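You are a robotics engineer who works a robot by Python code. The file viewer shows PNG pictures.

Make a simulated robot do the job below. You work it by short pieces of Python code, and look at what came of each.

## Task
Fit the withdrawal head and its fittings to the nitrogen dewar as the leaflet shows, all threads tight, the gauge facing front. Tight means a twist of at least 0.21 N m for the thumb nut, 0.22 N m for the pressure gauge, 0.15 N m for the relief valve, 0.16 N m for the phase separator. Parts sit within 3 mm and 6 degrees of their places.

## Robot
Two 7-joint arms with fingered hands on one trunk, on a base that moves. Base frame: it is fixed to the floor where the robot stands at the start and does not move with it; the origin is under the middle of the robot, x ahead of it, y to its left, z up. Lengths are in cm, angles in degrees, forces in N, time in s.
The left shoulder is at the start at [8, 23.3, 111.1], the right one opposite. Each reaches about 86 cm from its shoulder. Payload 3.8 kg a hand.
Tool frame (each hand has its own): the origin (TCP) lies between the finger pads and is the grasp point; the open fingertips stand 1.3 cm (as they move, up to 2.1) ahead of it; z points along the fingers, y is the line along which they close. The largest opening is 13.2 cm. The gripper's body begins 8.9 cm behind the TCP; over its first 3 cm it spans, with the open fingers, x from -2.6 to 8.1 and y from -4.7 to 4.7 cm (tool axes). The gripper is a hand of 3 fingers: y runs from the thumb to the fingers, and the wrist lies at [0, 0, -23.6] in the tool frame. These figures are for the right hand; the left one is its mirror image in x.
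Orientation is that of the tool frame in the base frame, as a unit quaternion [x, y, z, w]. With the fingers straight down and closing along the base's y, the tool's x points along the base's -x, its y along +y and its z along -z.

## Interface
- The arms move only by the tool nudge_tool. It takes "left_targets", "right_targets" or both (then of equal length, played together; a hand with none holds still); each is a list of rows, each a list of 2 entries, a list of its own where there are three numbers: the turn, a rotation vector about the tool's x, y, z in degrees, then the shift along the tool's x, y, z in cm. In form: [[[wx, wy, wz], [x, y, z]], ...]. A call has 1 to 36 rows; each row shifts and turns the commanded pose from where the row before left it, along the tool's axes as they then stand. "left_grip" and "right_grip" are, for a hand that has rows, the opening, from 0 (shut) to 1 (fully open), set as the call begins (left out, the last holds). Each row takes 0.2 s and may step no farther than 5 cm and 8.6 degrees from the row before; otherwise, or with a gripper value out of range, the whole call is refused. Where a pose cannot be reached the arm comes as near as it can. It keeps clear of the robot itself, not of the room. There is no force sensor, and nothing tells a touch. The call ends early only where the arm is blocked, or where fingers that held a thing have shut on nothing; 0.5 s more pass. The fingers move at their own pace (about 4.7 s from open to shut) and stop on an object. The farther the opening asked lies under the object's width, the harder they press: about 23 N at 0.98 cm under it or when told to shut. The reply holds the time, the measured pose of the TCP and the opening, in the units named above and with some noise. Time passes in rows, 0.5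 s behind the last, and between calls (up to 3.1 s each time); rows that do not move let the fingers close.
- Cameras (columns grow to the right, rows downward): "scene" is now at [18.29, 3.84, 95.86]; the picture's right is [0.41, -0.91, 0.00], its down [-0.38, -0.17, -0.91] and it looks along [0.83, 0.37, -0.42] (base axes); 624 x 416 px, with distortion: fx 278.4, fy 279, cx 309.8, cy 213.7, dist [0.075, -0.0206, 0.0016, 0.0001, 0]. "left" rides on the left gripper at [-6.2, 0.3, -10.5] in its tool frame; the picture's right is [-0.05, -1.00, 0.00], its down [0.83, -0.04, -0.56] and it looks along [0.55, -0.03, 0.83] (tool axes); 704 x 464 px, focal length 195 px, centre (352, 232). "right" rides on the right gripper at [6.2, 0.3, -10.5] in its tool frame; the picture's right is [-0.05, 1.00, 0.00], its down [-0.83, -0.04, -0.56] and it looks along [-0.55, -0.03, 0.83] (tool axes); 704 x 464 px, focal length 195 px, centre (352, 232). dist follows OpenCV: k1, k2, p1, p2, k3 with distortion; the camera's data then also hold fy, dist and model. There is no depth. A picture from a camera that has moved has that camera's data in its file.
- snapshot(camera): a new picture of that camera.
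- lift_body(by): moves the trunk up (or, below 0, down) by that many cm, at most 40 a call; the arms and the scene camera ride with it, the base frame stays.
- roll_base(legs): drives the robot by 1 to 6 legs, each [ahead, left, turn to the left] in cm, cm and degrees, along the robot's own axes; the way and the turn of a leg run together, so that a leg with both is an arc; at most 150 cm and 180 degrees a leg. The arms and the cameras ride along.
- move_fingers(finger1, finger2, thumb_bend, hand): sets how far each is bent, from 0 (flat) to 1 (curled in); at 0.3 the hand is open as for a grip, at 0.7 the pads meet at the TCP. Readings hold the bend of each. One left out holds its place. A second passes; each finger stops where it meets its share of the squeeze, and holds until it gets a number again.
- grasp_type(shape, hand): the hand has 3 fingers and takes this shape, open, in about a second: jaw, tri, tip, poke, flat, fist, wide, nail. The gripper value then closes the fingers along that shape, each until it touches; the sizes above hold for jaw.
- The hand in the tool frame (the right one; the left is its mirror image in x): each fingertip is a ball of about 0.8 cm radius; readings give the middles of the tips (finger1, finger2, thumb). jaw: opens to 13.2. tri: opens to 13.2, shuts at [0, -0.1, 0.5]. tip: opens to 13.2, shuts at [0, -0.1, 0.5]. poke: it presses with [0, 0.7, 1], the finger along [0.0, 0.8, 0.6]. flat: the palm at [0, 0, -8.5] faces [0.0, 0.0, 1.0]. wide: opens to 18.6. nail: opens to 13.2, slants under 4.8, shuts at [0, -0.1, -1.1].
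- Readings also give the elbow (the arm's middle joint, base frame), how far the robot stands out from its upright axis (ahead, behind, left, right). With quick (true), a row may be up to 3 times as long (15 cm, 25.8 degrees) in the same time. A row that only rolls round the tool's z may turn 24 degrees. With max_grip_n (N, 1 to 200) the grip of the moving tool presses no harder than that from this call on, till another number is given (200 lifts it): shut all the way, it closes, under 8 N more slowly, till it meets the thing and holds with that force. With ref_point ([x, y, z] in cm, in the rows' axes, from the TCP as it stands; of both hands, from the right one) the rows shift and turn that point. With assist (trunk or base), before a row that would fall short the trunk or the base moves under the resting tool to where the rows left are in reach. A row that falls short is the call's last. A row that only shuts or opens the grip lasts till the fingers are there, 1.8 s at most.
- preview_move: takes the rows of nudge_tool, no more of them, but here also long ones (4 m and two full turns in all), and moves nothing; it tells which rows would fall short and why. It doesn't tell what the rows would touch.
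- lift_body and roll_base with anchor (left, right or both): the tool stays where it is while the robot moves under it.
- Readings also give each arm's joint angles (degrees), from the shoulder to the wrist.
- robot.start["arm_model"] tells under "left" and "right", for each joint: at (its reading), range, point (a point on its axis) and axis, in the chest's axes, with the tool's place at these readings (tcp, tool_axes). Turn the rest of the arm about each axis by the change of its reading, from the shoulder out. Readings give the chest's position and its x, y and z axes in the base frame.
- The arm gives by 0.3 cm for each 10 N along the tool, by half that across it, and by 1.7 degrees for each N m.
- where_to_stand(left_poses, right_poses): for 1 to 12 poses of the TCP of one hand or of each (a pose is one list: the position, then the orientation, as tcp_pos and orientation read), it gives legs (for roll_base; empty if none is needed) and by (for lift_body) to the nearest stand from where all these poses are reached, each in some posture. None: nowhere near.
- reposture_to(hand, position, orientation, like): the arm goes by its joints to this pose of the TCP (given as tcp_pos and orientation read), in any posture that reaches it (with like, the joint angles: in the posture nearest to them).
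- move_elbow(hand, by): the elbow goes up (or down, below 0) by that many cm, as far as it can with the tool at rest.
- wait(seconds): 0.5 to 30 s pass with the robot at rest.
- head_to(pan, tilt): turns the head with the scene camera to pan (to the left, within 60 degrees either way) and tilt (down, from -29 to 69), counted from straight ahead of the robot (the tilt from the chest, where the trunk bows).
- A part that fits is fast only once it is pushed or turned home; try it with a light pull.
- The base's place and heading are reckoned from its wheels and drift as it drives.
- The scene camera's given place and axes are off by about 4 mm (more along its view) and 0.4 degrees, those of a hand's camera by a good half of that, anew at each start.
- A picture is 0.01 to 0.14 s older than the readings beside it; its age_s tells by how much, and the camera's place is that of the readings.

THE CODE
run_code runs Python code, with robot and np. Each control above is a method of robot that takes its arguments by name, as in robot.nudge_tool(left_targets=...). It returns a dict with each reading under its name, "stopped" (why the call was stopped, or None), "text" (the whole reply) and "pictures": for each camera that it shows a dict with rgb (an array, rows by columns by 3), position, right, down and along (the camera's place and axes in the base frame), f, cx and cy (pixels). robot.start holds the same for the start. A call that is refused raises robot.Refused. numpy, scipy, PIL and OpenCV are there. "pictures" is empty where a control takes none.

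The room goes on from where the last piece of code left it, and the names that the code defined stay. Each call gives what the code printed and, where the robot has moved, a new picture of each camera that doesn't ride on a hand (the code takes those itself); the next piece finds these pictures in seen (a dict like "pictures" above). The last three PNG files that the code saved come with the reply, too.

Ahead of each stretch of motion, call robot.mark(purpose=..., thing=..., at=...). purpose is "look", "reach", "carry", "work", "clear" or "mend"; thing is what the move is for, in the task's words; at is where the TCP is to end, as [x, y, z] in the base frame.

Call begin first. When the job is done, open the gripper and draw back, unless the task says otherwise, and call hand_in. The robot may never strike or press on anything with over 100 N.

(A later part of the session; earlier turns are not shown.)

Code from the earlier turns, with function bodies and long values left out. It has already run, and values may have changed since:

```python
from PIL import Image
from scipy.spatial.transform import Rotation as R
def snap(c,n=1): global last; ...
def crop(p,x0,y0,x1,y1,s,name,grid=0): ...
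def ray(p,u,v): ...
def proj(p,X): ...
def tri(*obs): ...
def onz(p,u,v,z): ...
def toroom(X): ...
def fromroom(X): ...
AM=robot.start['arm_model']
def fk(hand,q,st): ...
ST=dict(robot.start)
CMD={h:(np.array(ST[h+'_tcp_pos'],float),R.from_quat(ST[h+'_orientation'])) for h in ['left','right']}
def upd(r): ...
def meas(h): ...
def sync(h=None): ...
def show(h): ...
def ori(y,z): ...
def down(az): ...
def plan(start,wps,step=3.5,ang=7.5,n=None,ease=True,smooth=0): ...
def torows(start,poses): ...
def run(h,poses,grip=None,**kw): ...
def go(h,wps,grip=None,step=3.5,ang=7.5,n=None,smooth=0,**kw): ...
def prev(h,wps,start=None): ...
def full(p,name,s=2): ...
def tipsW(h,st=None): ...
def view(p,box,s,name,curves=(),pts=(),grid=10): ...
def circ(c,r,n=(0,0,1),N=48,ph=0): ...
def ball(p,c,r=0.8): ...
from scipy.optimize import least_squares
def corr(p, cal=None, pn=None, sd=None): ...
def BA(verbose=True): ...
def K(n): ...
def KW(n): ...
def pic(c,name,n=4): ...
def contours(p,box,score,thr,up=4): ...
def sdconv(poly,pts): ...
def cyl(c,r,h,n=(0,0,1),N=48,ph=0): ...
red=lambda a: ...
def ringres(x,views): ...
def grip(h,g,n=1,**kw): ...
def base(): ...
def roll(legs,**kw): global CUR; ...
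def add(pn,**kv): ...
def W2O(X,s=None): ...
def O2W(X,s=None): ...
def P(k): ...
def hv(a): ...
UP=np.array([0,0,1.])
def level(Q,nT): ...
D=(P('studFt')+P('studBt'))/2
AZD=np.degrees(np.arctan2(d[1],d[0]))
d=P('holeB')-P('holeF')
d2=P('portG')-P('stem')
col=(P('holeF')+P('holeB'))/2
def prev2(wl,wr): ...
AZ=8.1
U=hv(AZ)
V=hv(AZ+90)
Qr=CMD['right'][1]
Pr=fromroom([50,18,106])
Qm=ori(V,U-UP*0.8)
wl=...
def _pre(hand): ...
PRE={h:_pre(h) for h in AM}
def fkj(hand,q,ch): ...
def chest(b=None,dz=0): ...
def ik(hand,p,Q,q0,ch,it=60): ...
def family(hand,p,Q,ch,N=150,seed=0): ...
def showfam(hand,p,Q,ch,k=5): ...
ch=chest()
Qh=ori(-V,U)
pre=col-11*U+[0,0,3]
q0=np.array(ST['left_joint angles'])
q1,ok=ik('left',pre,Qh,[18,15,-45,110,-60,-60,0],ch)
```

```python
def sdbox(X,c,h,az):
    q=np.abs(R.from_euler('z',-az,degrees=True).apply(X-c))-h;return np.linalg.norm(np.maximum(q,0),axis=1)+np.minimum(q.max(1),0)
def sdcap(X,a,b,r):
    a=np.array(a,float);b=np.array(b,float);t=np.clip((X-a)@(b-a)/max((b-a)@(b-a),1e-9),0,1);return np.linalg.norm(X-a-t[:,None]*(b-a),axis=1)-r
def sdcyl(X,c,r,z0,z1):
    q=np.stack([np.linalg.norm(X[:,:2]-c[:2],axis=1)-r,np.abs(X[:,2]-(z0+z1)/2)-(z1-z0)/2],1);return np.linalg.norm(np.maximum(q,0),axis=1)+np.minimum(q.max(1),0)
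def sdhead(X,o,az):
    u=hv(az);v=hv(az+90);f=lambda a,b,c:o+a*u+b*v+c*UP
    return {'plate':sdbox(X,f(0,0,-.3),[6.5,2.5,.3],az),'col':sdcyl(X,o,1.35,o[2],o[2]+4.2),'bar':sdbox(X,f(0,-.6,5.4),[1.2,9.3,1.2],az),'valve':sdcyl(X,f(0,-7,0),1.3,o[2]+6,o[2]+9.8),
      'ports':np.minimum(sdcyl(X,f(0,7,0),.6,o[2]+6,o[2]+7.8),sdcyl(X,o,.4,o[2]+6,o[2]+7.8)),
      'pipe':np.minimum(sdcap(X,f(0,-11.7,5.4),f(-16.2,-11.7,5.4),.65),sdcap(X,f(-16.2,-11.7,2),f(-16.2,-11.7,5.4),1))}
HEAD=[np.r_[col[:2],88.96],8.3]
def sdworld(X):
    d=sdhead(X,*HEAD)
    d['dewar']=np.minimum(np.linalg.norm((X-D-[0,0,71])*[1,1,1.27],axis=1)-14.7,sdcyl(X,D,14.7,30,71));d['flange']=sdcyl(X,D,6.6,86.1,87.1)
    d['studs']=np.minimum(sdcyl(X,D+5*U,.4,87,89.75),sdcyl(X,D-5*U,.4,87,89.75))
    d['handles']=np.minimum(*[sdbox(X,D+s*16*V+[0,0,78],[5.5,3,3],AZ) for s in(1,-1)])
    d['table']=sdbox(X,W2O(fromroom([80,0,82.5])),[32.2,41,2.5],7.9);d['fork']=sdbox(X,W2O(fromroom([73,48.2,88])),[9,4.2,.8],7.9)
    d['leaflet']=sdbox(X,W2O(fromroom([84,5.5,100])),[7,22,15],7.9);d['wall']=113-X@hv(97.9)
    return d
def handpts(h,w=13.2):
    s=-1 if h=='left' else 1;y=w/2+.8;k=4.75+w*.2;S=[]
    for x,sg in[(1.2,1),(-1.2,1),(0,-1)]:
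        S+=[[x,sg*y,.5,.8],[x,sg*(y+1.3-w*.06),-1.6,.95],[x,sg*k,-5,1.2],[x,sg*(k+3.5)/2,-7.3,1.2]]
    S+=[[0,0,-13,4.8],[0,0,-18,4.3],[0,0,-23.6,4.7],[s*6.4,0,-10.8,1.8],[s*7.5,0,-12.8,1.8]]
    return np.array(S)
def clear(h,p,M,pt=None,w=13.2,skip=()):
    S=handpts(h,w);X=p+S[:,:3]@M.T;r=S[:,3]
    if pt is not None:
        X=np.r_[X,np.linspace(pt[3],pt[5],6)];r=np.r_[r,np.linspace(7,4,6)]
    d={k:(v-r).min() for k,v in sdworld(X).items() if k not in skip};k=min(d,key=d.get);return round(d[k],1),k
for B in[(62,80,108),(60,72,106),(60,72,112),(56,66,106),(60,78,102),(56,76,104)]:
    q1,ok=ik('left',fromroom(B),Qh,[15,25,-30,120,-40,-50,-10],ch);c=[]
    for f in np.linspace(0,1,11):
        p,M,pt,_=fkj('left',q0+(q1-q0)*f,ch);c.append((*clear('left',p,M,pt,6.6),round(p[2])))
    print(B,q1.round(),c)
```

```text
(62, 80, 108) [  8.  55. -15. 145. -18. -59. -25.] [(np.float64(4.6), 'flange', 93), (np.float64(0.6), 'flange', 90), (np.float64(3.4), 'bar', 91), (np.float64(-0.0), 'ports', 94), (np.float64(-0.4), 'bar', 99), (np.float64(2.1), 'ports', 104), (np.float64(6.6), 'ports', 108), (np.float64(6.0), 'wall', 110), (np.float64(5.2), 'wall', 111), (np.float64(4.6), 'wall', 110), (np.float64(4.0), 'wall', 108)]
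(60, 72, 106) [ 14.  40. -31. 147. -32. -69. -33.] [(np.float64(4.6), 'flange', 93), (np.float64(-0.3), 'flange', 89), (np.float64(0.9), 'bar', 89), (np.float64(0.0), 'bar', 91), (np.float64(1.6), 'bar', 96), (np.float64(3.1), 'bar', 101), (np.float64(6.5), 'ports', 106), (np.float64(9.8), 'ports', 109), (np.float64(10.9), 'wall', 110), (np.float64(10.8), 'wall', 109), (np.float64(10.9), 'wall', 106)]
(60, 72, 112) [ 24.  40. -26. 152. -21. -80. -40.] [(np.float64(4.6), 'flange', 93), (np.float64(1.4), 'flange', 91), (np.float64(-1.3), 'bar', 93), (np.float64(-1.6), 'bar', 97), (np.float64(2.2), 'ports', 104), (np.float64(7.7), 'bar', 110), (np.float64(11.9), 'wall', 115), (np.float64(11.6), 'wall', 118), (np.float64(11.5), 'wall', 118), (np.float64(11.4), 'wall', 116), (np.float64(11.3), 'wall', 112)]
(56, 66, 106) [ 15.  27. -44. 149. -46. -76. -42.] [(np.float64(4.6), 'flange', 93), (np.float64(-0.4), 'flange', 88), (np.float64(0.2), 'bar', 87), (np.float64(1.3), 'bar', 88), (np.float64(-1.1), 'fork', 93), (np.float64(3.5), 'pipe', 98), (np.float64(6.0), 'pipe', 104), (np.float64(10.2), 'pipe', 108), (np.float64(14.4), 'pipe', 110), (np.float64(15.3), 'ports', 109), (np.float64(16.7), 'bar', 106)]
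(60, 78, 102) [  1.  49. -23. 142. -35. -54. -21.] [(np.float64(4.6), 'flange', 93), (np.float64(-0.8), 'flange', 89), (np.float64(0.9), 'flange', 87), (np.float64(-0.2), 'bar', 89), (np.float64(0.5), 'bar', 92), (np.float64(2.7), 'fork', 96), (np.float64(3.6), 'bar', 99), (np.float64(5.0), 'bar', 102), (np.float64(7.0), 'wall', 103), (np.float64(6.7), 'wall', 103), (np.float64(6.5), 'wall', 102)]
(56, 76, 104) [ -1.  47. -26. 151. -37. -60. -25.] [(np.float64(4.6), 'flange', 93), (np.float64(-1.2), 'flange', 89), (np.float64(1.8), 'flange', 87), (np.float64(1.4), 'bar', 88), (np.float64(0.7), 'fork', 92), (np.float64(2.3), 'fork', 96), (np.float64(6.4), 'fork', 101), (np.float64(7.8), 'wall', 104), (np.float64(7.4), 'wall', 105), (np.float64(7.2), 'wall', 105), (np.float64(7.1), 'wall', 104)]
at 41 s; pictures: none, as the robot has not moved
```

```python
def ikpos(hand,p,q0,ch,free=(0,1,2,3)):
    q=np.array(q0,float);free=list(free)
    for k in range(50):
        pp,Rt,pt,J=fkj(hand,q,ch);e=p-pp
        if np.linalg.norm(e)<0.01:break
        Jp=J[:3,free];q[free]+=np.degrees(Jp.T@np.linalg.solve(Jp@Jp.T+np.eye(3),e))*0.7
    return q
pre=col-10*U+[0,0,2.5]
q1,ok=ik('left',pre,Qh,[22,5,-58,107,-68,-70,-20],ch)
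p0=CMD['left'][0];c1=p0+[-2,-6,10];c2=pre+[-3,10,9]
poses=[];N=17
for s_ in np.linspace(0,1,N+1)[1:]:
    f=s_;p=(1-f)**3*p0+3*f*(1-f)**2*c1+3*f*f*(1-f)*c2+f**3*pre
    q=ikpos('left',p,q0+(q1-q0)*f,ch);pp,M,pt,_=fkj('left',q,ch);poses.append([p,R.from_matrix(M)])
    print(q.round(),toroom(p).round(),clear('left',p,M,pt,6.6),clear('left',p,M,pt,13.2))
poses[-1][1]=Qh
rows=torows(CMD['left'],poses);print([(round(np.linalg.norm(a),1),round(np.linalg.norm(b),1)) for a,b in rows])
rest=[(col-.5*U,Qh),(col+[0,0,25],Qh),(col+[0,0,51],Qh),(D+[0,0,142],Qh),(D+[0,0,116],Qh),(D+[0,0,90.4],Qh)]
wl=poses+rest
pr0=CMD['right'][0]
wr=[(pr0+(Pr-pr0)*min(1,(i+1)/8),Qr) for i in range(len(wl))]
r=prev2(wl,wr)
```

```text
[ 83.  62. -72.  76. -85.  77. -62.] [73. 81. 95.] (np.float64(5.0), 'studs') (np.float64(5.6), 'flange')
[ 81.  68. -71.  86. -84.  68. -59.] [72. 79. 96.] (np.float64(4.9), 'studs') (np.float64(6.1), 'studs')
[ 77.  73. -69.  94. -83.  59. -57.] [72. 78. 98.] (np.float64(5.1), 'wall') (np.float64(5.0), 'studs')
[ 73.  77. -66. 100. -82.  50. -54.] [71. 76. 99.] (np.float64(3.6), 'wall') (np.float64(3.6), 'wall')
[ 68.  80. -63. 105. -81.  40. -51.] [70. 74. 99.] (np.float64(2.4), 'wall') (np.float64(2.4), 'wall')
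[ 63.  81. -60. 110. -79.  31. -49.] [ 69.  72. 100.] (np.float64(1.6), 'wall') (np.float64(1.6), 'wall')
[ 56.  81. -57. 113. -78.  22. -46.] [ 68.  70. 100.] (np.float64(1.1), 'wall') (np.float64(1.1), 'wall')
[ 49.  79. -53. 116. -77.  13. -43.] [ 67.  68. 101.] (np.float64(0.9), 'wall') (np.float64(0.9), 'wall')
[ 42.  75. -50. 118. -76.   4. -41.] [ 66.  66. 100.] (np.float64(1.2), 'wall') (np.float64(1.2), 'wall')
[ 35.  69. -48. 119. -75.  -5. -38.] [ 65.  64. 100.] (np.float64(2.2), 'wall') (np.float64(2.2), 'wall')
[ 29.  60. -47. 120. -74. -14. -35.] [ 64.  61. 100.] (np.float64(4.4), 'wall') (np.float64(4.4), 'wall')
[ 25.  50. -48. 120. -73. -23. -33.] [63. 59. 99.] (np.float64(6.5), 'bar') (np.float64(4.1), 'fork')
[ 22.  39. -50. 119. -72. -33. -30.] [63. 57. 99.] (np.float64(5.6), 'fork') (np.float64(4.0), 'fork')
[ 21.  30. -52. 117. -70. -42. -27.] [62. 55. 98.] (np.float64(5.6), 'fork') (np.float64(4.6), 'fork')
[ 20.  21. -54. 115. -69. -51. -25.] [62. 53. 96.] (np.float64(5.2), 'fork') (np.float64(4.7), 'fork')
[ 21.  12. -56. 111. -68. -60. -22.] [62. 51. 95.] (np.float64(4.4), 'fork') (np.float64(4.4), 'pipe')
[ 23.   5. -57. 105. -67. -69. -19.] [62. 49. 94.] (np.float64(3.2), 'fork') (np.float64(2.3), 'pipe')
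[(np.float64(9.9), np.float64(2.1)), (np.float64(9.0), np.float64(2.1)), (np.float64(8.7), np.float64(2.1)), (np.float64(8.7), np.float64(2.2)), (np.float64(8.8), np.float64(2.2)), (np.float64(9.2), np.float64(2.3)), (np.float64(10.0), np.float64(2.3)), (np.float64(11.2), np.float64(2.4)), (np.float64(13.0), np.float64(2.4)), (np.float64(15.2), np.float64(2.4)), (np.float64(17.0), np.float64(2.4)), (np.float64(17.5), np.float64(2.4)), (np.float64(16.8), np.float64(2.4)), (np.float64(15.3), np.float64(2.4)), (np.float64(13.5), np.float64(2.4)), (np.float64(11.8), np.float64(2.4)), (np.float64(10.2), np.float64(2.4))]
every row is in reach
left fingertips at the last pose, as now bent (base frame): [[62.7, 87.2, 89.3], [62.7, 87.2, 91.7], [61.4, 95.4, 90.5]]
right fingertips at the last pose, as now bent (base frame): [[44.8, 31.8, 105.5], [47.2, 32.2, 105.5], [48.1, 17.2, 105.6]]
at 41 s; pictures: scene
```

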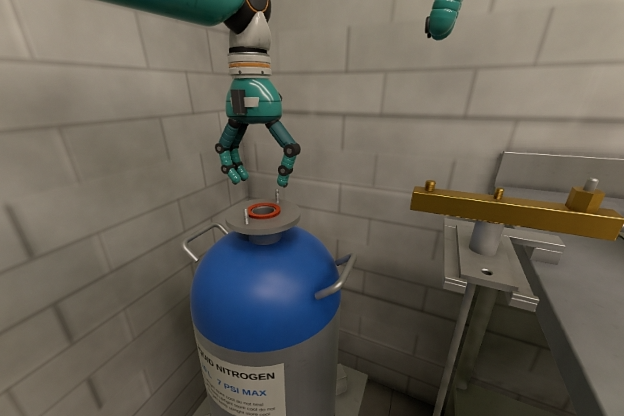

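```python
print([toroom(onz(K('R12'),*uv,0)) for uv in[(497,25),(480,95)]],[toroom(onz(K('L12'),*uv,0)) for uv in[(300,7),(455,20)]])
from scipy.optimize import minimize
def jpath(h,q0,q1,ch,w=13.2,marg=4.5,N=14,wallm=8,skip=()):
    fs=np.linspace(0,1,N+1)[:,None];rg=PRE[h][7];S=handpts(h,w)
    qf=lambda x,f:q0+(q1-q0)*f+x[:7]*np.sin(np.pi*f)+x[7:]*np.sin(2*np.pi*f)
    def res(x):
        qs=qf(x,fs);F=[fkj(h,q,ch) for q in qs];r=[]
        for a,b in zip(F[:-1],F[1:]): r+=[(b[0]-a[0])/3.5,R.from_matrix(a[1].T@b[1]).as_rotvec(degrees=True)/8]
        r.append(np.diff(qs,axis=0).ravel()/25)
        X=np.concatenate([np.r_[f[0]+S[:,:3]@f[1].T,np.linspace(f[2][3],f[2][5],4)] for f in F[1:-1]]);rad=np.tile(np.r_[S[:,3],7,6,5,4],N-1)
        for k,v in sdworld(X).items():
            if k not in skip: r.append(np.maximum(0,(wallm if k=='wall' else marg)-(v-rad))*1.0)
        r.append(np.maximum(0,10-np.minimum(qs-rg[:,0],rg[:,1]-qs))[1:-1].ravel()*.3)
        return np.concatenate(r)
    x=least_squares(res,np.zeros(14),diff_step=None,max_nfev=40).x
    return lambda f:qf(x,f)
def jposes(h,qf,ch,end=None,N=60):
    out=[]
    for f in np.linspace(0,1,N+1):
        p,M,pt,_=fkj(h,qf(f),ch);out.append([p,R.from_matrix(M)])
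    d0=CMD[h][0]-out[0][0];r0=(CMD[h][1]*out[0][1].inv()).as_rotvec()
    for i,f in enumerate(np.linspace(0,1,N+1)): out[i]=[out[i][0]+d0*(1-f),R.from_rotvec(r0*(1-f))*out[i][1]]
    if end is not None: out[-1]=list(end)
    return out[1:]
qf=jpath('left',q0,q1,ch,w=10)
for f in np.linspace(0,1,11):
    p,M,pt,_=fkj('left',qf(f),ch);print(qf(f).round(),toroom(p).round(),toroom(pt[5]).round(),toroom(pt[3]).round(),clear('left',p,M,pt,10))
poses=plan(CMD['left'],jposes('left',qf,ch,(pre,Qh)),3.5,8.2);print(len(poses))
wl=poses+rest
wr=[(pr0+(Pr-pr0)*min(1,(i+1)/10),Qr) for i in range(len(wl))]
r=prev2(wl,wr)
```

```text
[array([ 27.98, 115.62,   0.  ]), array([ 53.29, 116.17,   0.  ])] [array([ 51.75, 116.27,   0.  ]), array([114.63, 116.45,   0.  ])]
[ 84.  53. -73.  61. -86.  86. -65.] [74. 82. 93.] [ 74.  82. 117.] [ 46.  92. 119.] (np.float64(4.5), 'flange')
[ 88.  58. -79.  68. -73.  78. -52.] [73. 77. 96.] [ 73.  82. 119.] [ 45.  94. 122.] (np.float64(4.0), 'studs')
[ 91.  62. -84.  76. -60.  66. -41.] [72. 72. 98.] [ 71.  82. 119.] [ 44.  95. 123.] (np.float64(6.2), 'studs')
[ 90.  65. -87.  85. -50.  50. -33.] [71. 67. 99.] [ 68.  81. 117.] [ 43.  96. 123.] (np.float64(7.3), 'bar')
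[ 86.  66. -87.  96. -42.  29. -26.] [70. 61. 99.] [ 64.  79. 113.] [ 42.  98. 122.] (np.float64(5.9), 'ports')
[ 78.  65. -85. 106. -38.   6. -23.] [69. 57. 99.] [ 59.  76. 108.] [ 41.  98. 118.] (np.float64(4.4), 'bar')
[ 68.  61. -81. 115. -37. -17. -21.] [67. 54. 99.] [ 53.  72. 103.] [ 41.  98. 113.] (np.float64(4.4), 'fork')
[ 56.  52. -75. 119. -41. -37. -20.] [66. 52. 99.] [48. 68. 99.] [ 40.  96. 106.] (np.float64(4.7), 'fork')
[ 45.  39. -69. 118. -47. -52. -20.] [65. 51. 98.] [44. 62. 96.] [38. 91. 98.] (np.float64(4.4), 'ports')
[ 34.  23. -63. 113. -57. -62. -20.] [64. 50. 96.] [41. 56. 94.] [33. 84. 91.] (np.float64(4.6), 'fork')
[ 23.   5. -57. 105. -67. -69. -19.] [62. 49. 94.] [38. 49. 94.] [27. 75. 87.] (np.float64(2.9), 'pipe')
24
every row is in reach
left fingertips at the last pose, as now bent (base frame): [[62.7, 87.2, 89.3], [62.7, 87.2, 91.7], [61.4, 95.4, 90.5]]
right fingertips at the last pose, as now bent (base frame): [[44.8, 31.9, 105.5], [47.1, 32.2, 105.5], [48.1, 17.3, 105.6]]
at 41 s; pictures: scene
```

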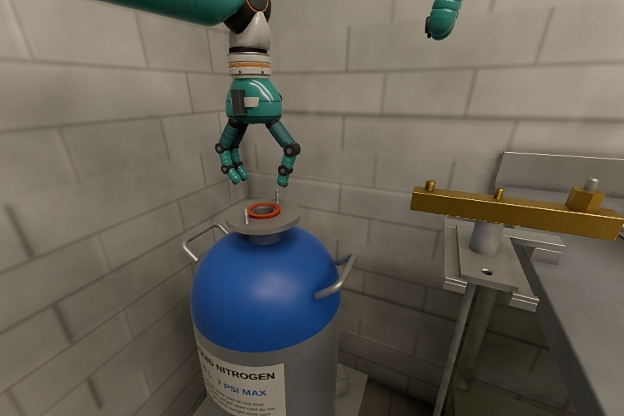

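```python
def run2(pl,pr,gl=None,gr=None,**kw):
    n=max(len(pl),len(pr));pl=pl+[pl[-1]]*(n-len(pl));pr=pr+[pr[-1]]*(n-len(pr))
    a=dict(left_targets=torows(CMD['left'],pl),right_targets=torows(CMD['right'],pr))
    if gl is not None:a['left_grip']=gl
    if gr is not None:a['right_grip']=gr
    r=upd(robot.nudge_tool(**a,**kw))
    if r['stopped']:print(r['text']);sync()
    else: CMD['left']=(np.array(pl[-1][0]),pl[-1][1]);CMD['right']=(np.array(pr[-1][0]),pr[-1][1])
    show('left');show('right');return r
robot.mark(purpose='reach',thing='withdrawal head',at=(col-.5*U).tolist())
r=upd(robot.grasp_type(shape='jaw',hand='left'))
r=run2(poses,plan(CMD['right'],[(Pr,Qr)],3.8),gl=4.6/13.2,gr=4.6/13.2)
print(r['text'])
L16=pic('left','L16');S16=pic('scene','S16',6);R16=pic('right','R16')
full(L16,'a.png');full(R16,'b.png')
```

```text
t=48.8 left pos [54.85 56.86 93.52] y [ 0.137 -0.991  0.002] z [0.991 0.137 0.001] w 4.68 q [32.5, 10.5, -65.8, 105.3, -60.5, -79.9, -13.4] elb [20.76, 81.57, 89.18]
   tips [[-1.16, 3.02, 0.55], [1.18, 3.08, 0.39], [-0.01, -3.15, 0.36]] bend [0.56, 0.56, 0.56] err [ 0.12  0.02 -0.06] [-0.08 -0.09 -0.23]
t=48.8 right pos [ 46.99  24.56 105.88] y [-0.146  0.989  0.   ] z [ 0.  0. -1.] w 4.52 q [76.9, 98.0, -54.8, 123.8, 108.0, -92.3, -43.3] elb [27.93, 1.99, 127.29]
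   tips [[1.18, 2.9, 0.46], [-1.17, 2.98, 0.49], [-0.02, -3.19, 0.5]] bend [0.56, 0.56, 0.56] err [-0.06 -0.14 -0.12] [0. 0. 0.]
t: 48.8
left_tcp_pos: [54.85, 56.86, 93.52]
left_orientation: [0.705, 0.049, 0.706, -0.048]
left_gripper_width: 4.68
left_shape: jaw
left_bend: [0.56, 0.56, 0.56]
left_fingertips: [[-1.16, 3.02, 0.55], [1.18, 3.08, 0.39], [-0.01, -3.15, 0.36]]
left_joint angles: [32.5, 10.5, -65.8, 105.3, -60.5, -79.9, -13.4]
left_elbow: [20.76, 81.57, 89.18]
right_tcp_pos: [46.99, 24.56, 105.88]
right_orientation: [-0.073, 0.997, 0.0, 0.0]
right_gripper_width: 4.52
right_shape: jaw
right_bend: [0.56, 0.56, 0.56]
right_fingertips: [[1.18, 2.9, 0.46], [-1.17, 2.98, 0.49], [-0.02, -3.19, 0.5]]
right_joint angles: [76.9, 98.0, -54.8, 123.8, 108.0, -92.3, -43.3]
right_elbow: [27.93, 1.99, 127.29]
left joints allow a turn about the tool's z of: [200.0, -180.0]
right joints allow a turn about the tool's z of: [210.0, -130.0]
trunk travel left (down, up): [-48.1, 0.1]
robot x, y, heading: [8.51, 53.36, 8.2]
stands out: [47.6, 28.0, 32.1, 61.3]
chest position: [7.07, 53.28, 118.23]
chest axes: [[0.9818, 0.1425, -0.1258], [-0.1437, 0.9896, 0.0], [0.1245, 0.0181, 0.9921]]
head pan, tilt: [24.2, 24.8]
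at 49 s; pictures: scene, a.png, b.png
```

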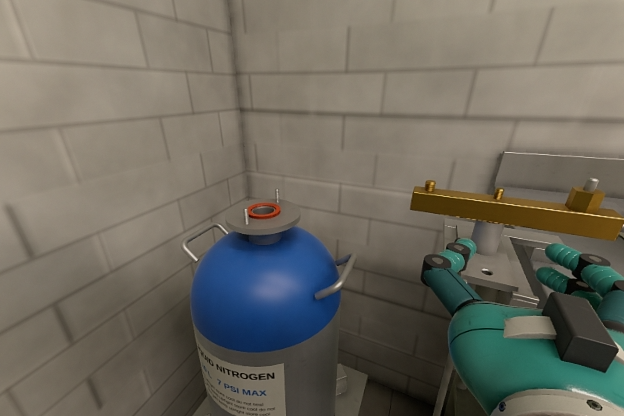

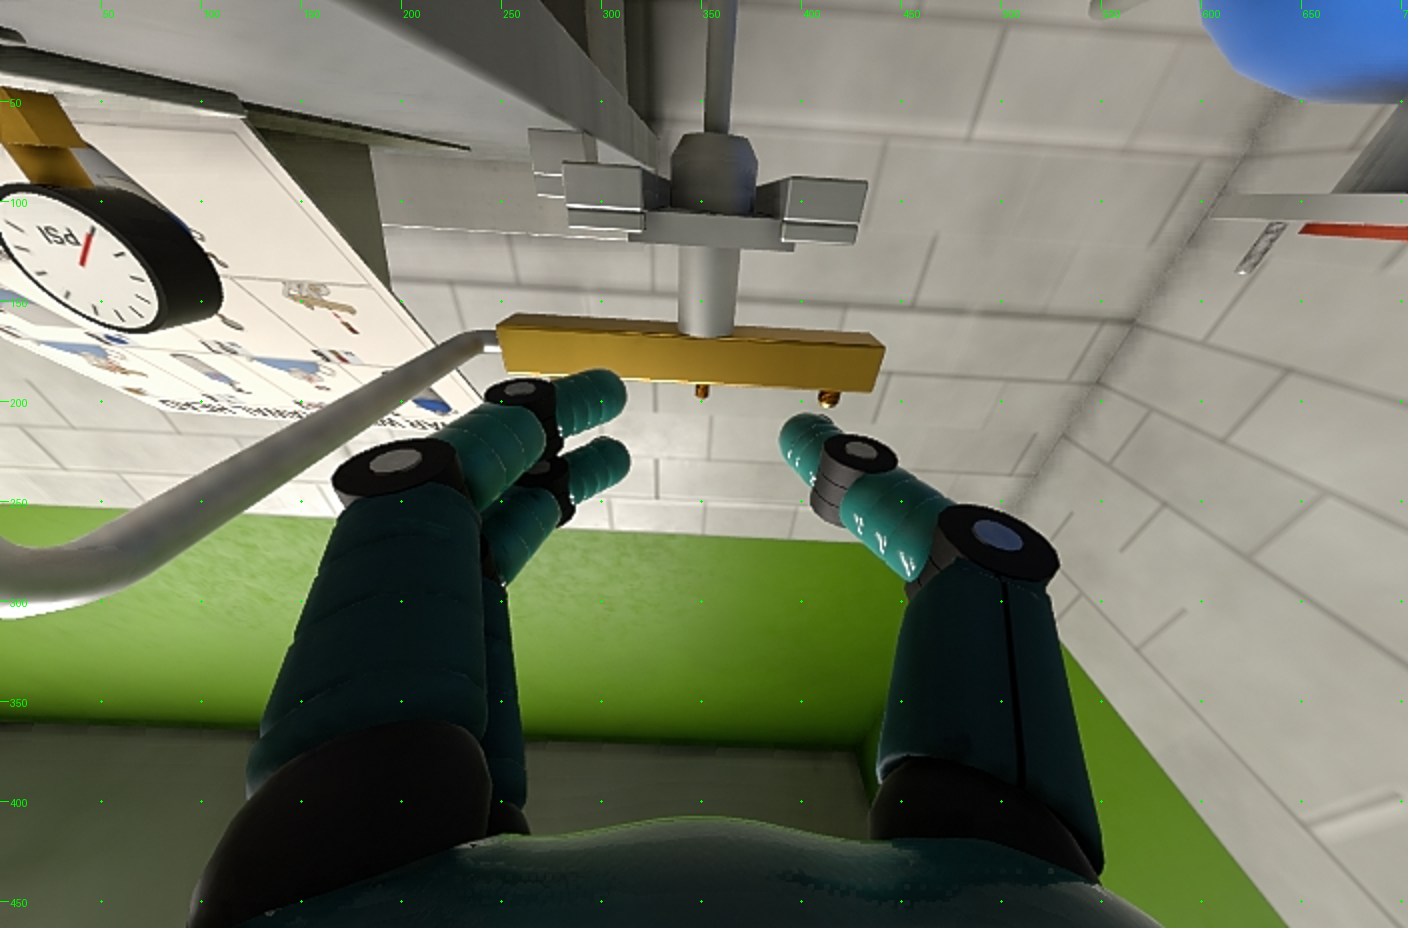

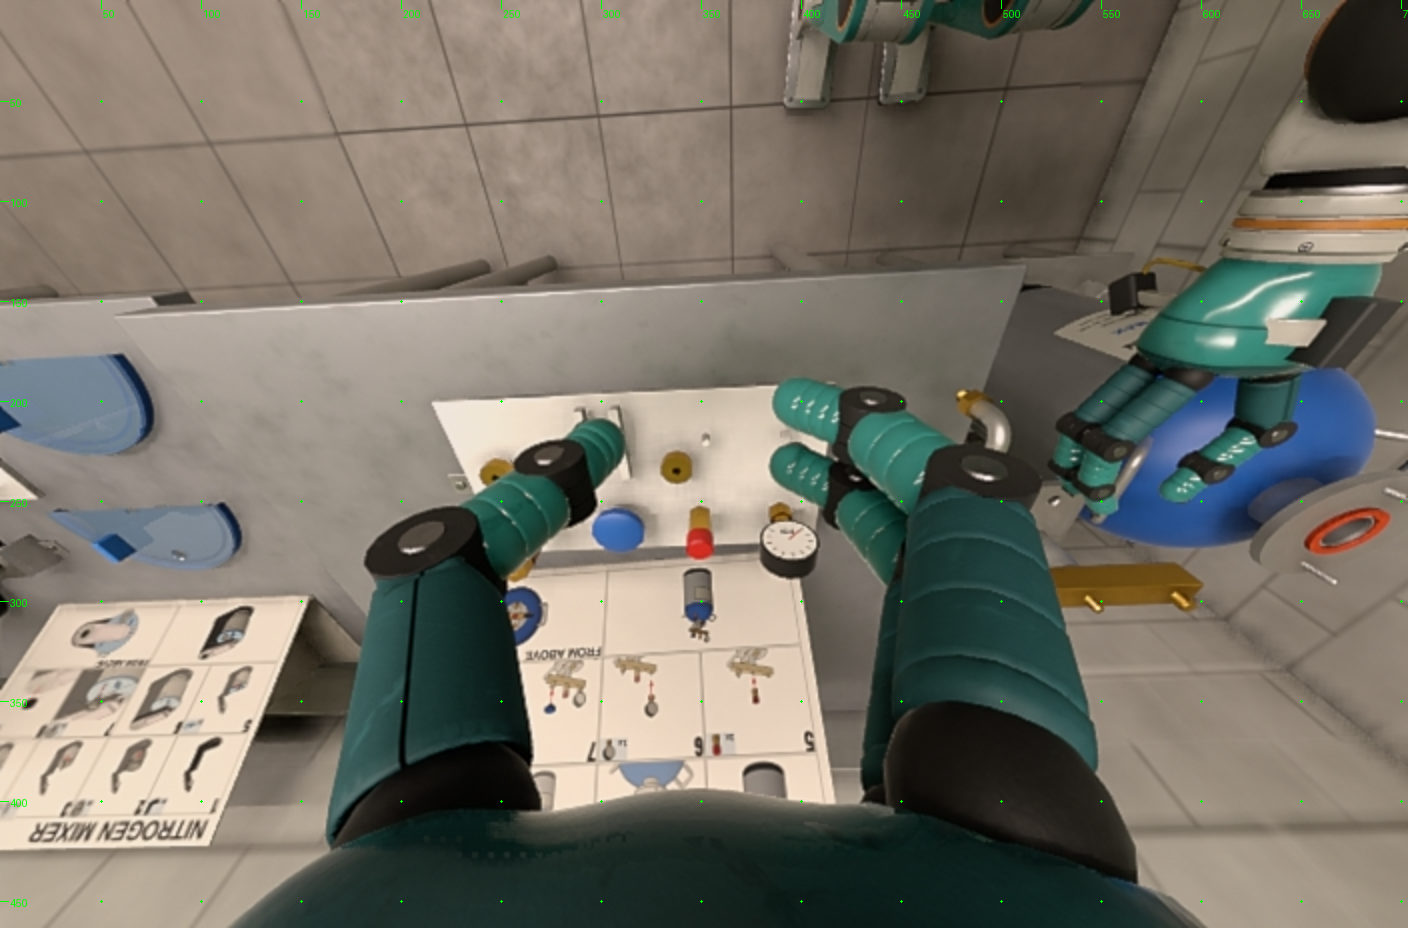

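```python
def boxw(c,h):
    s=np.array([[-1,-1,-1],[1,-1,-1],[1,1,-1],[-1,1,-1],[-1,-1,-1],[-1,-1,1],[1,-1,1],[1,-1,-1],[1,-1,1],[1,1,1],[1,1,-1],[1,1,1],[-1,1,1],[-1,1,-1],[-1,1,1],[-1,-1,1]])
    return np.array(c)+s*np.array(h)
def headwire(o,Q):
    cs=[boxw([0,0,-.3],[6.55,2.5,.3]),boxw([0,-.65,5.4],[1.2,9.35,1.2]),cyl(np.array([0,0,2.1]),1.35,4.2),circ([-5,0,0],.55),circ([5,0,0],.55),circ([-5,0,-.6],.55),np.array([[0,0,0],[0,0,-46.9]]),np.array([[0,-11.7,5.4],[-16.2,-11.7,5.4],[-16.2,-11.7,.55]])]
    return [Q.apply(c)+o for c in cs]
Qhd=R.from_euler('z',8.2,degrees=True)
view(L16,(235,40,455,215),7,'a.png',headwire(HEAD[0],Qhd),[P('portG'),P('portR')])
view(L16,(235,40,455,215),7,'b.png')
im1=view(L16,(595,85,704,145),8,'c.png',[],[P('studBt'),P('studBb')]);im2=view(R16,(510,225,704,315),8,'c.png',[],[P(k) for k in('studBt','studFt','studFb','studBb','portG','portR','hole','holeF')])
im=Image.new('RGB',(1560,1200));im.paste(im1,(0,0));im.paste(im2,(0,480));im.save('c.png')
```

```text
at 49 s; pictures: a.png, b.png, c.png
```

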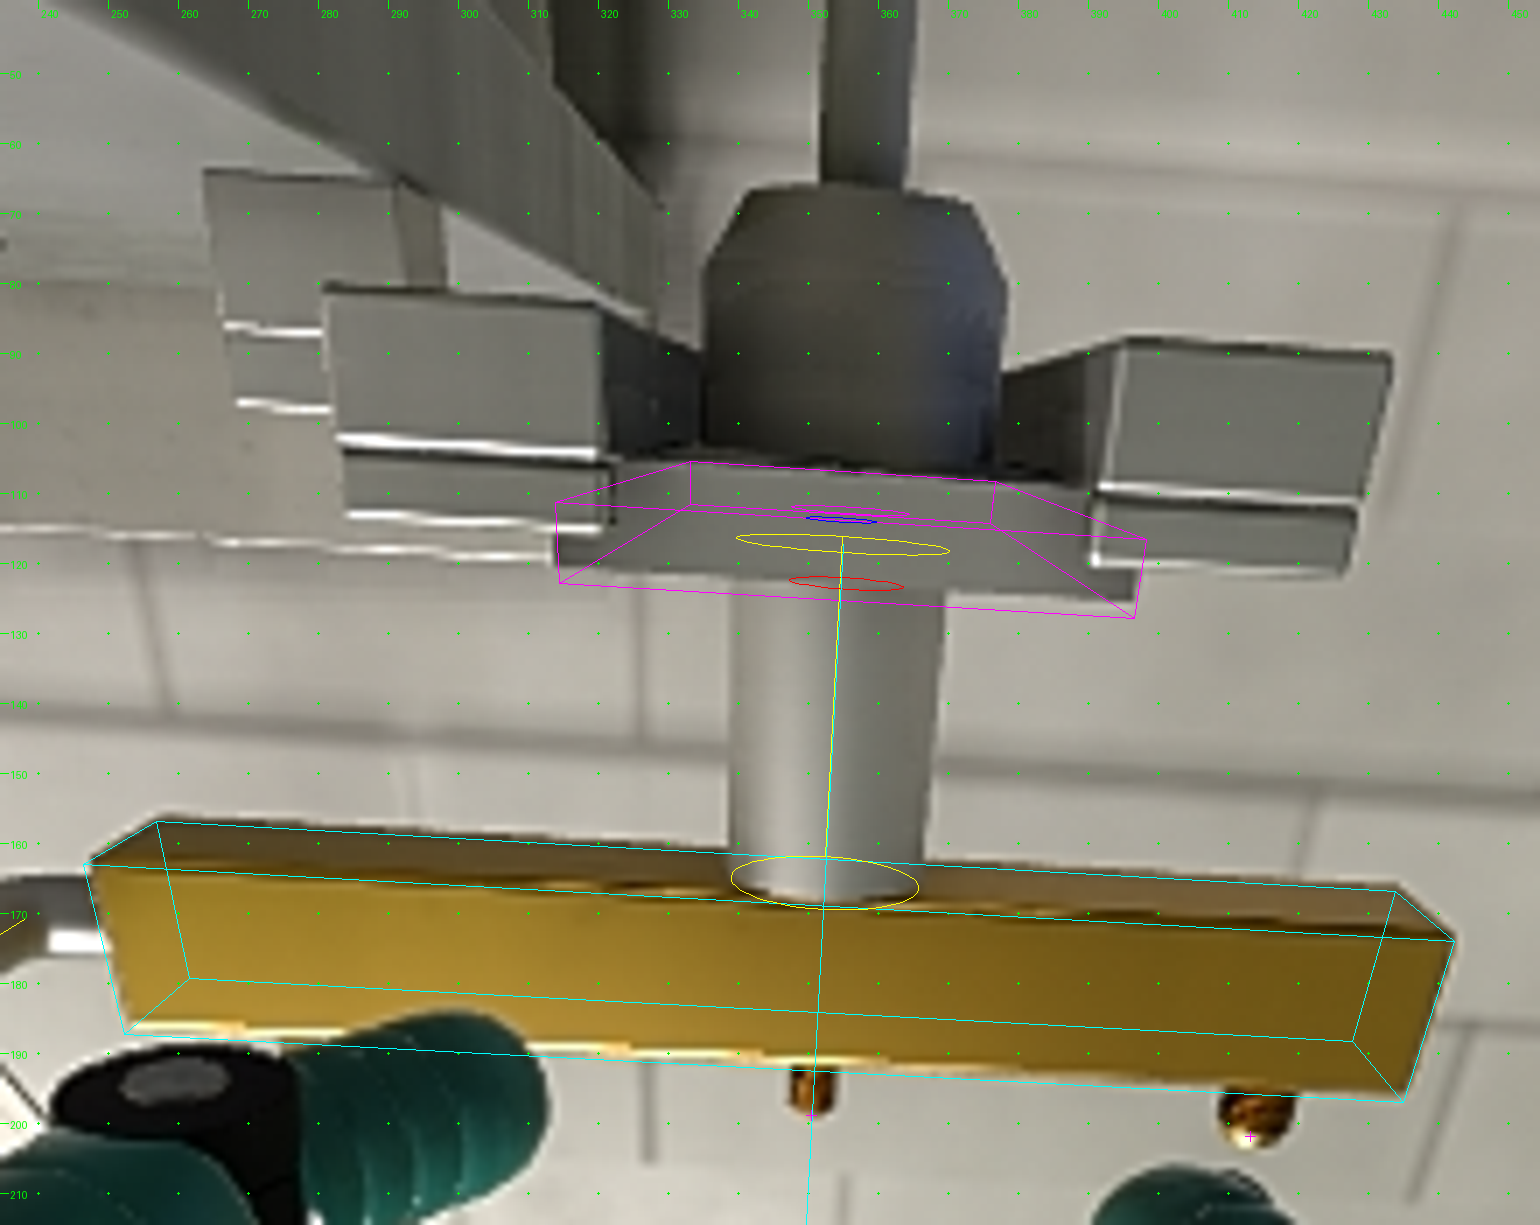

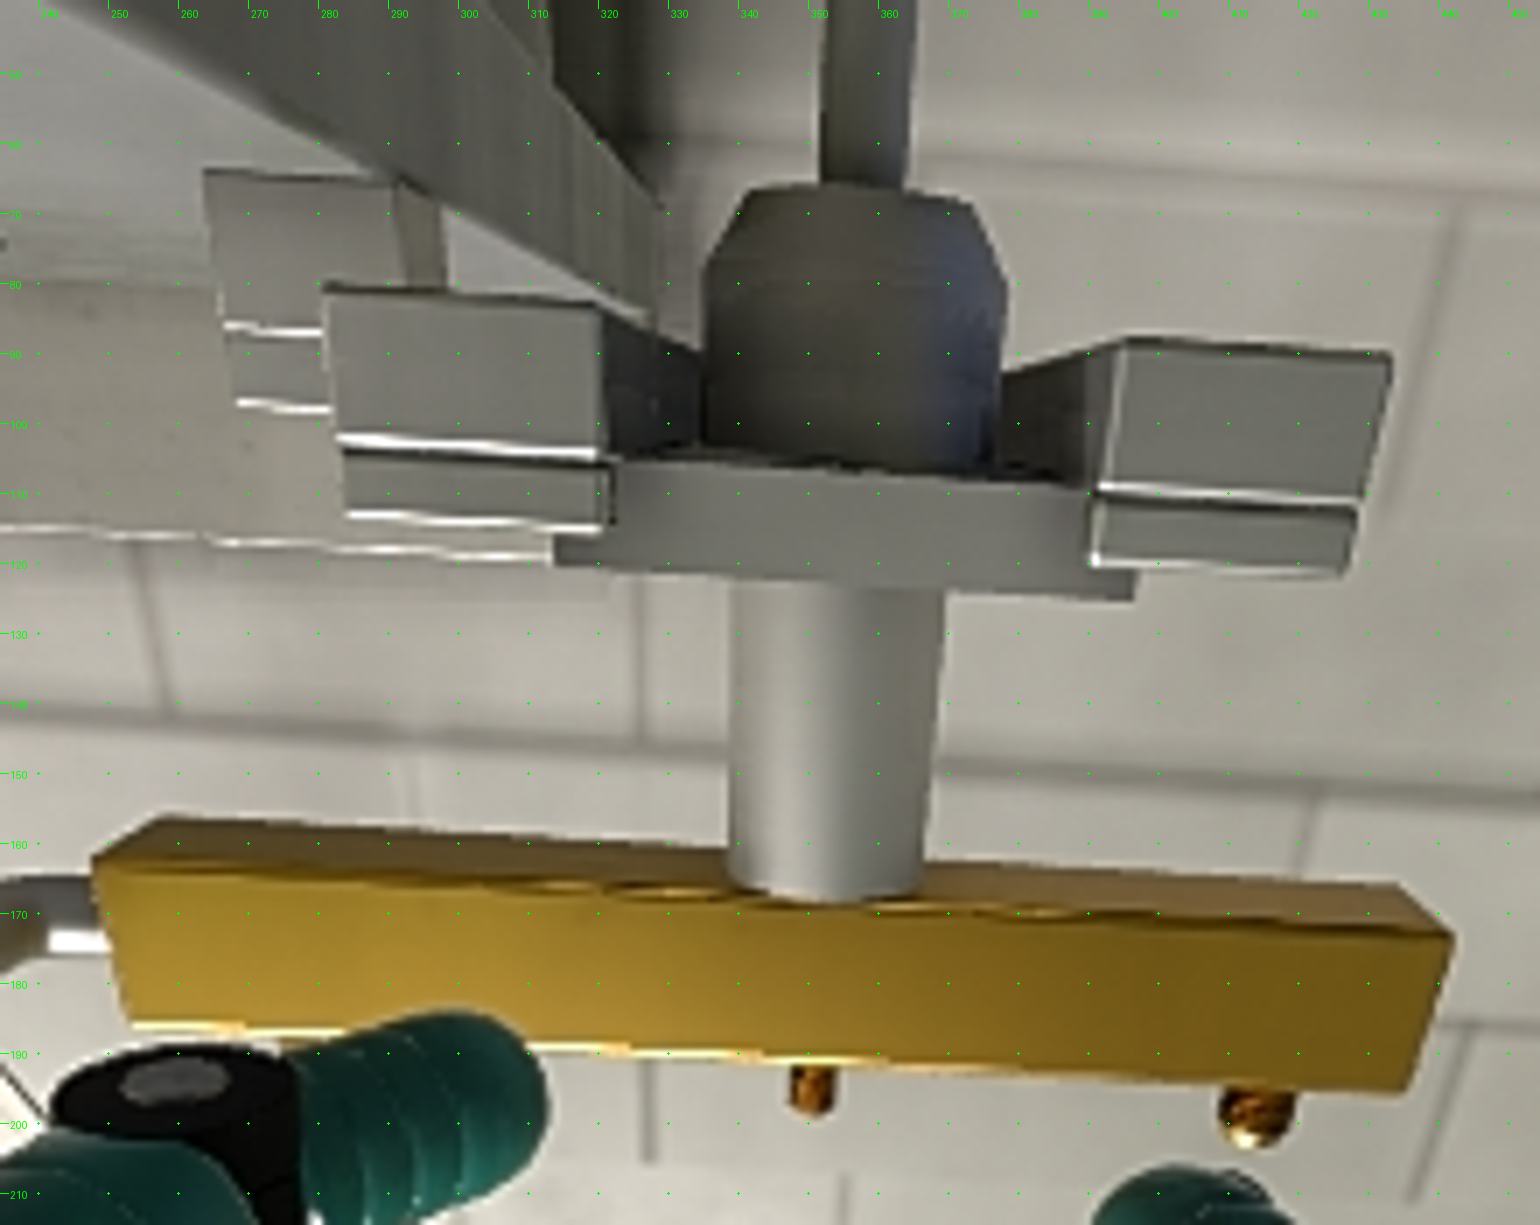

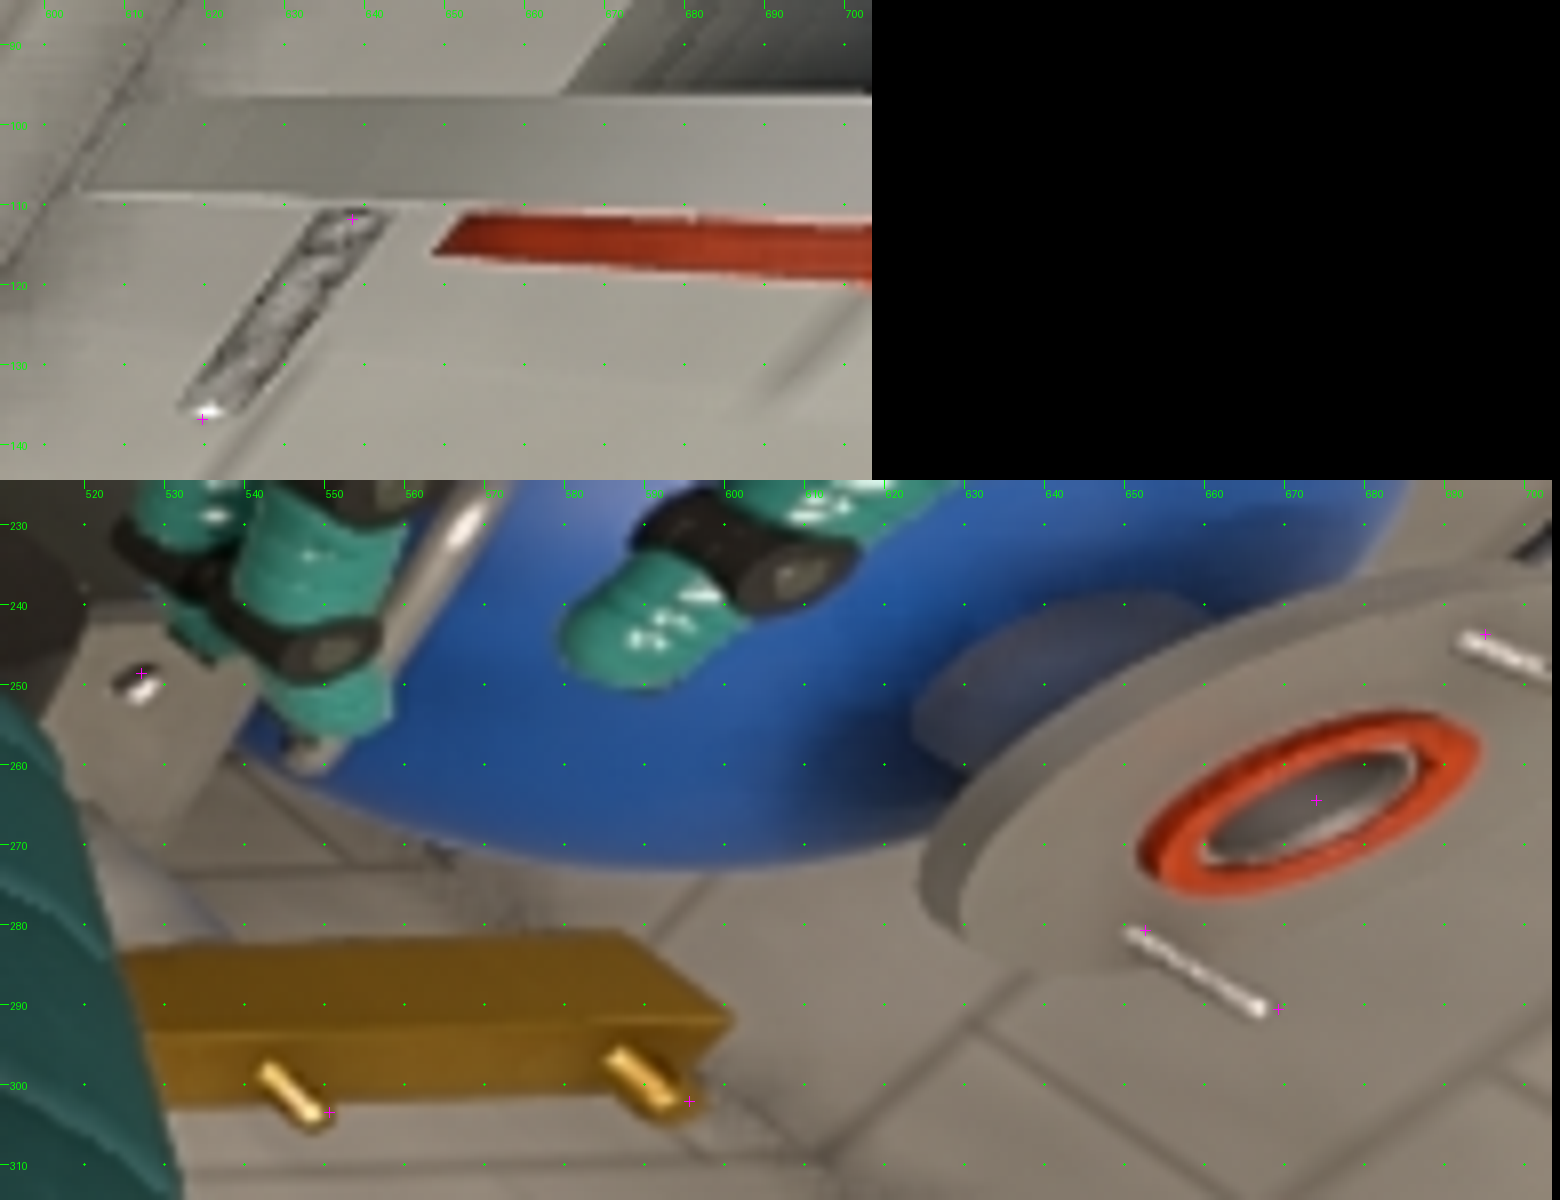

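```python
add('L16',plFR=(313.7,120.3),plFL=(396.4,125.3),barLFb=(442.2,172.8),barRFb=(247.4,161.9),barLFt=(435.4,196),barRFt=(253,186.6),studBt=(620.2,136.2),gaugeC=(41.3,132.5,1.5))
add('R16',barLFb=(587,280.6),barLFt=(601.5,291.8),holeF=(526.5,249.7),portR=(549.3,304.2,.7),portG=(594.2,302.8,.7),studBt=(668,291,1),hole=(672.8,265.5,1))
BA(['studFt','studBt','studFb','holeF','holeB','barLFb','barRFb','barLFt','plFL','portR'])
D=(P('studFt')+P('studBt'))/2;D[2]=0
col=(P('holeF')+P('holeB')+2*P('portR'))/4;col[2]=(P('plFL')[2]+(P('barLFb')[2]+P('barRFb')[2])/2)/2;print(col)
HEAD[0]=np.r_[col[:2],P('plFL')[2]]
Pgr=col-0.45*U-[0.12,0.02,0]
r=go('left',[(Pgr-5*U+[0,0,0.6],Qh),(Pgr-2.5*U,Qh),(Pgr,Qh)],step=1.3,smooth=1)
L17=pic('left','L17');S17=pic('scene','S17',6)
view(L17,(170,40,540,300),4,'a.png',headwire(HEAD[0],Qhd),grid=20)
view(S17,(400,170,624,330),6,'b.png',headwire(HEAD[0],Qhd))
print(tipsW('left'),col)
```

```text
res L6 gaugeC [ 1.  -0.1]
  res L7 gaugeC [-0.9 -0.3]
  res R12 studFt [1.1 0. ]
cost 53.9
scene [ 0.35 -0.2   0.4   0.14  0.4   0.09] +- [0.09 0.09 0.07 0.11 0.1  0.08]
left [ 0.04  0.05  0.52 -0.26 -0.07 -0.12] +- [0.04 0.05 0.03 0.08 0.09 0.07]
right [ 0.08  0.    0.03  0.38  0.18 -0.12] +- [0.04 0.06 0.05 0.11 0.06 0.07]
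stand 1 [-0.35 -0.4  -0.3 ] +- [0.09 0.13 0.1 ]
studFt [56.75 89.79 89.7 ] +- [0.13 0.1  0.05]
studBt [66.65 91.21 89.71] +- [0.13 0.1  0.05]
portR [64.33 57.54 96.74] +- [0.1  0.08 0.05]
barLFb [62.05 66.04 93.14] +- [0.1  0.09 0.05]
barLFt [62.02 66.02 95.5 ] +- [0.1  0.09 0.04]
barRFb [64.66 47.53 93.13] +- [0.11 0.08 0.05]
holeF [59.46 56.82 88.88] +- [0.08 0.08 0.04]
plFL [57.53 59.1  88.87] +- [0.09 0.08 0.04]
studFb [56.75 89.79 87.07] +- [0.13 0.1  0.07]
holeB [69.29 58.27 88.88] +- [0.14 0.2  0.05]
[64.675 58.229 91.001]
t=51.0 left pos [64.2  58.23 91.1 ] y [ 0.134 -0.991 -0.004] z [0.991 0.134 0.002] w 4.66 q [40.6, 9.5, -60.2, 87.4, -55.7, -69.5, -4.0] elb [25.22, 80.68, 91.7]
   tips [[-1.16, 3.02, 0.55], [1.18, 3.08, 0.39], [-0.01, -3.15, 0.36]] bend [0.56, 0.56, 0.56] err [0.09 0.08 0.1 ] [ 0.25 -0.06 -0.4 ]
[[65.151 55.316 89.928]
 [64.998 55.225 92.268]
 [64.135 61.4   91.104]] [64.675 58.229 91.001]
at 51 s; pictures: scene, a.png, b.png
```

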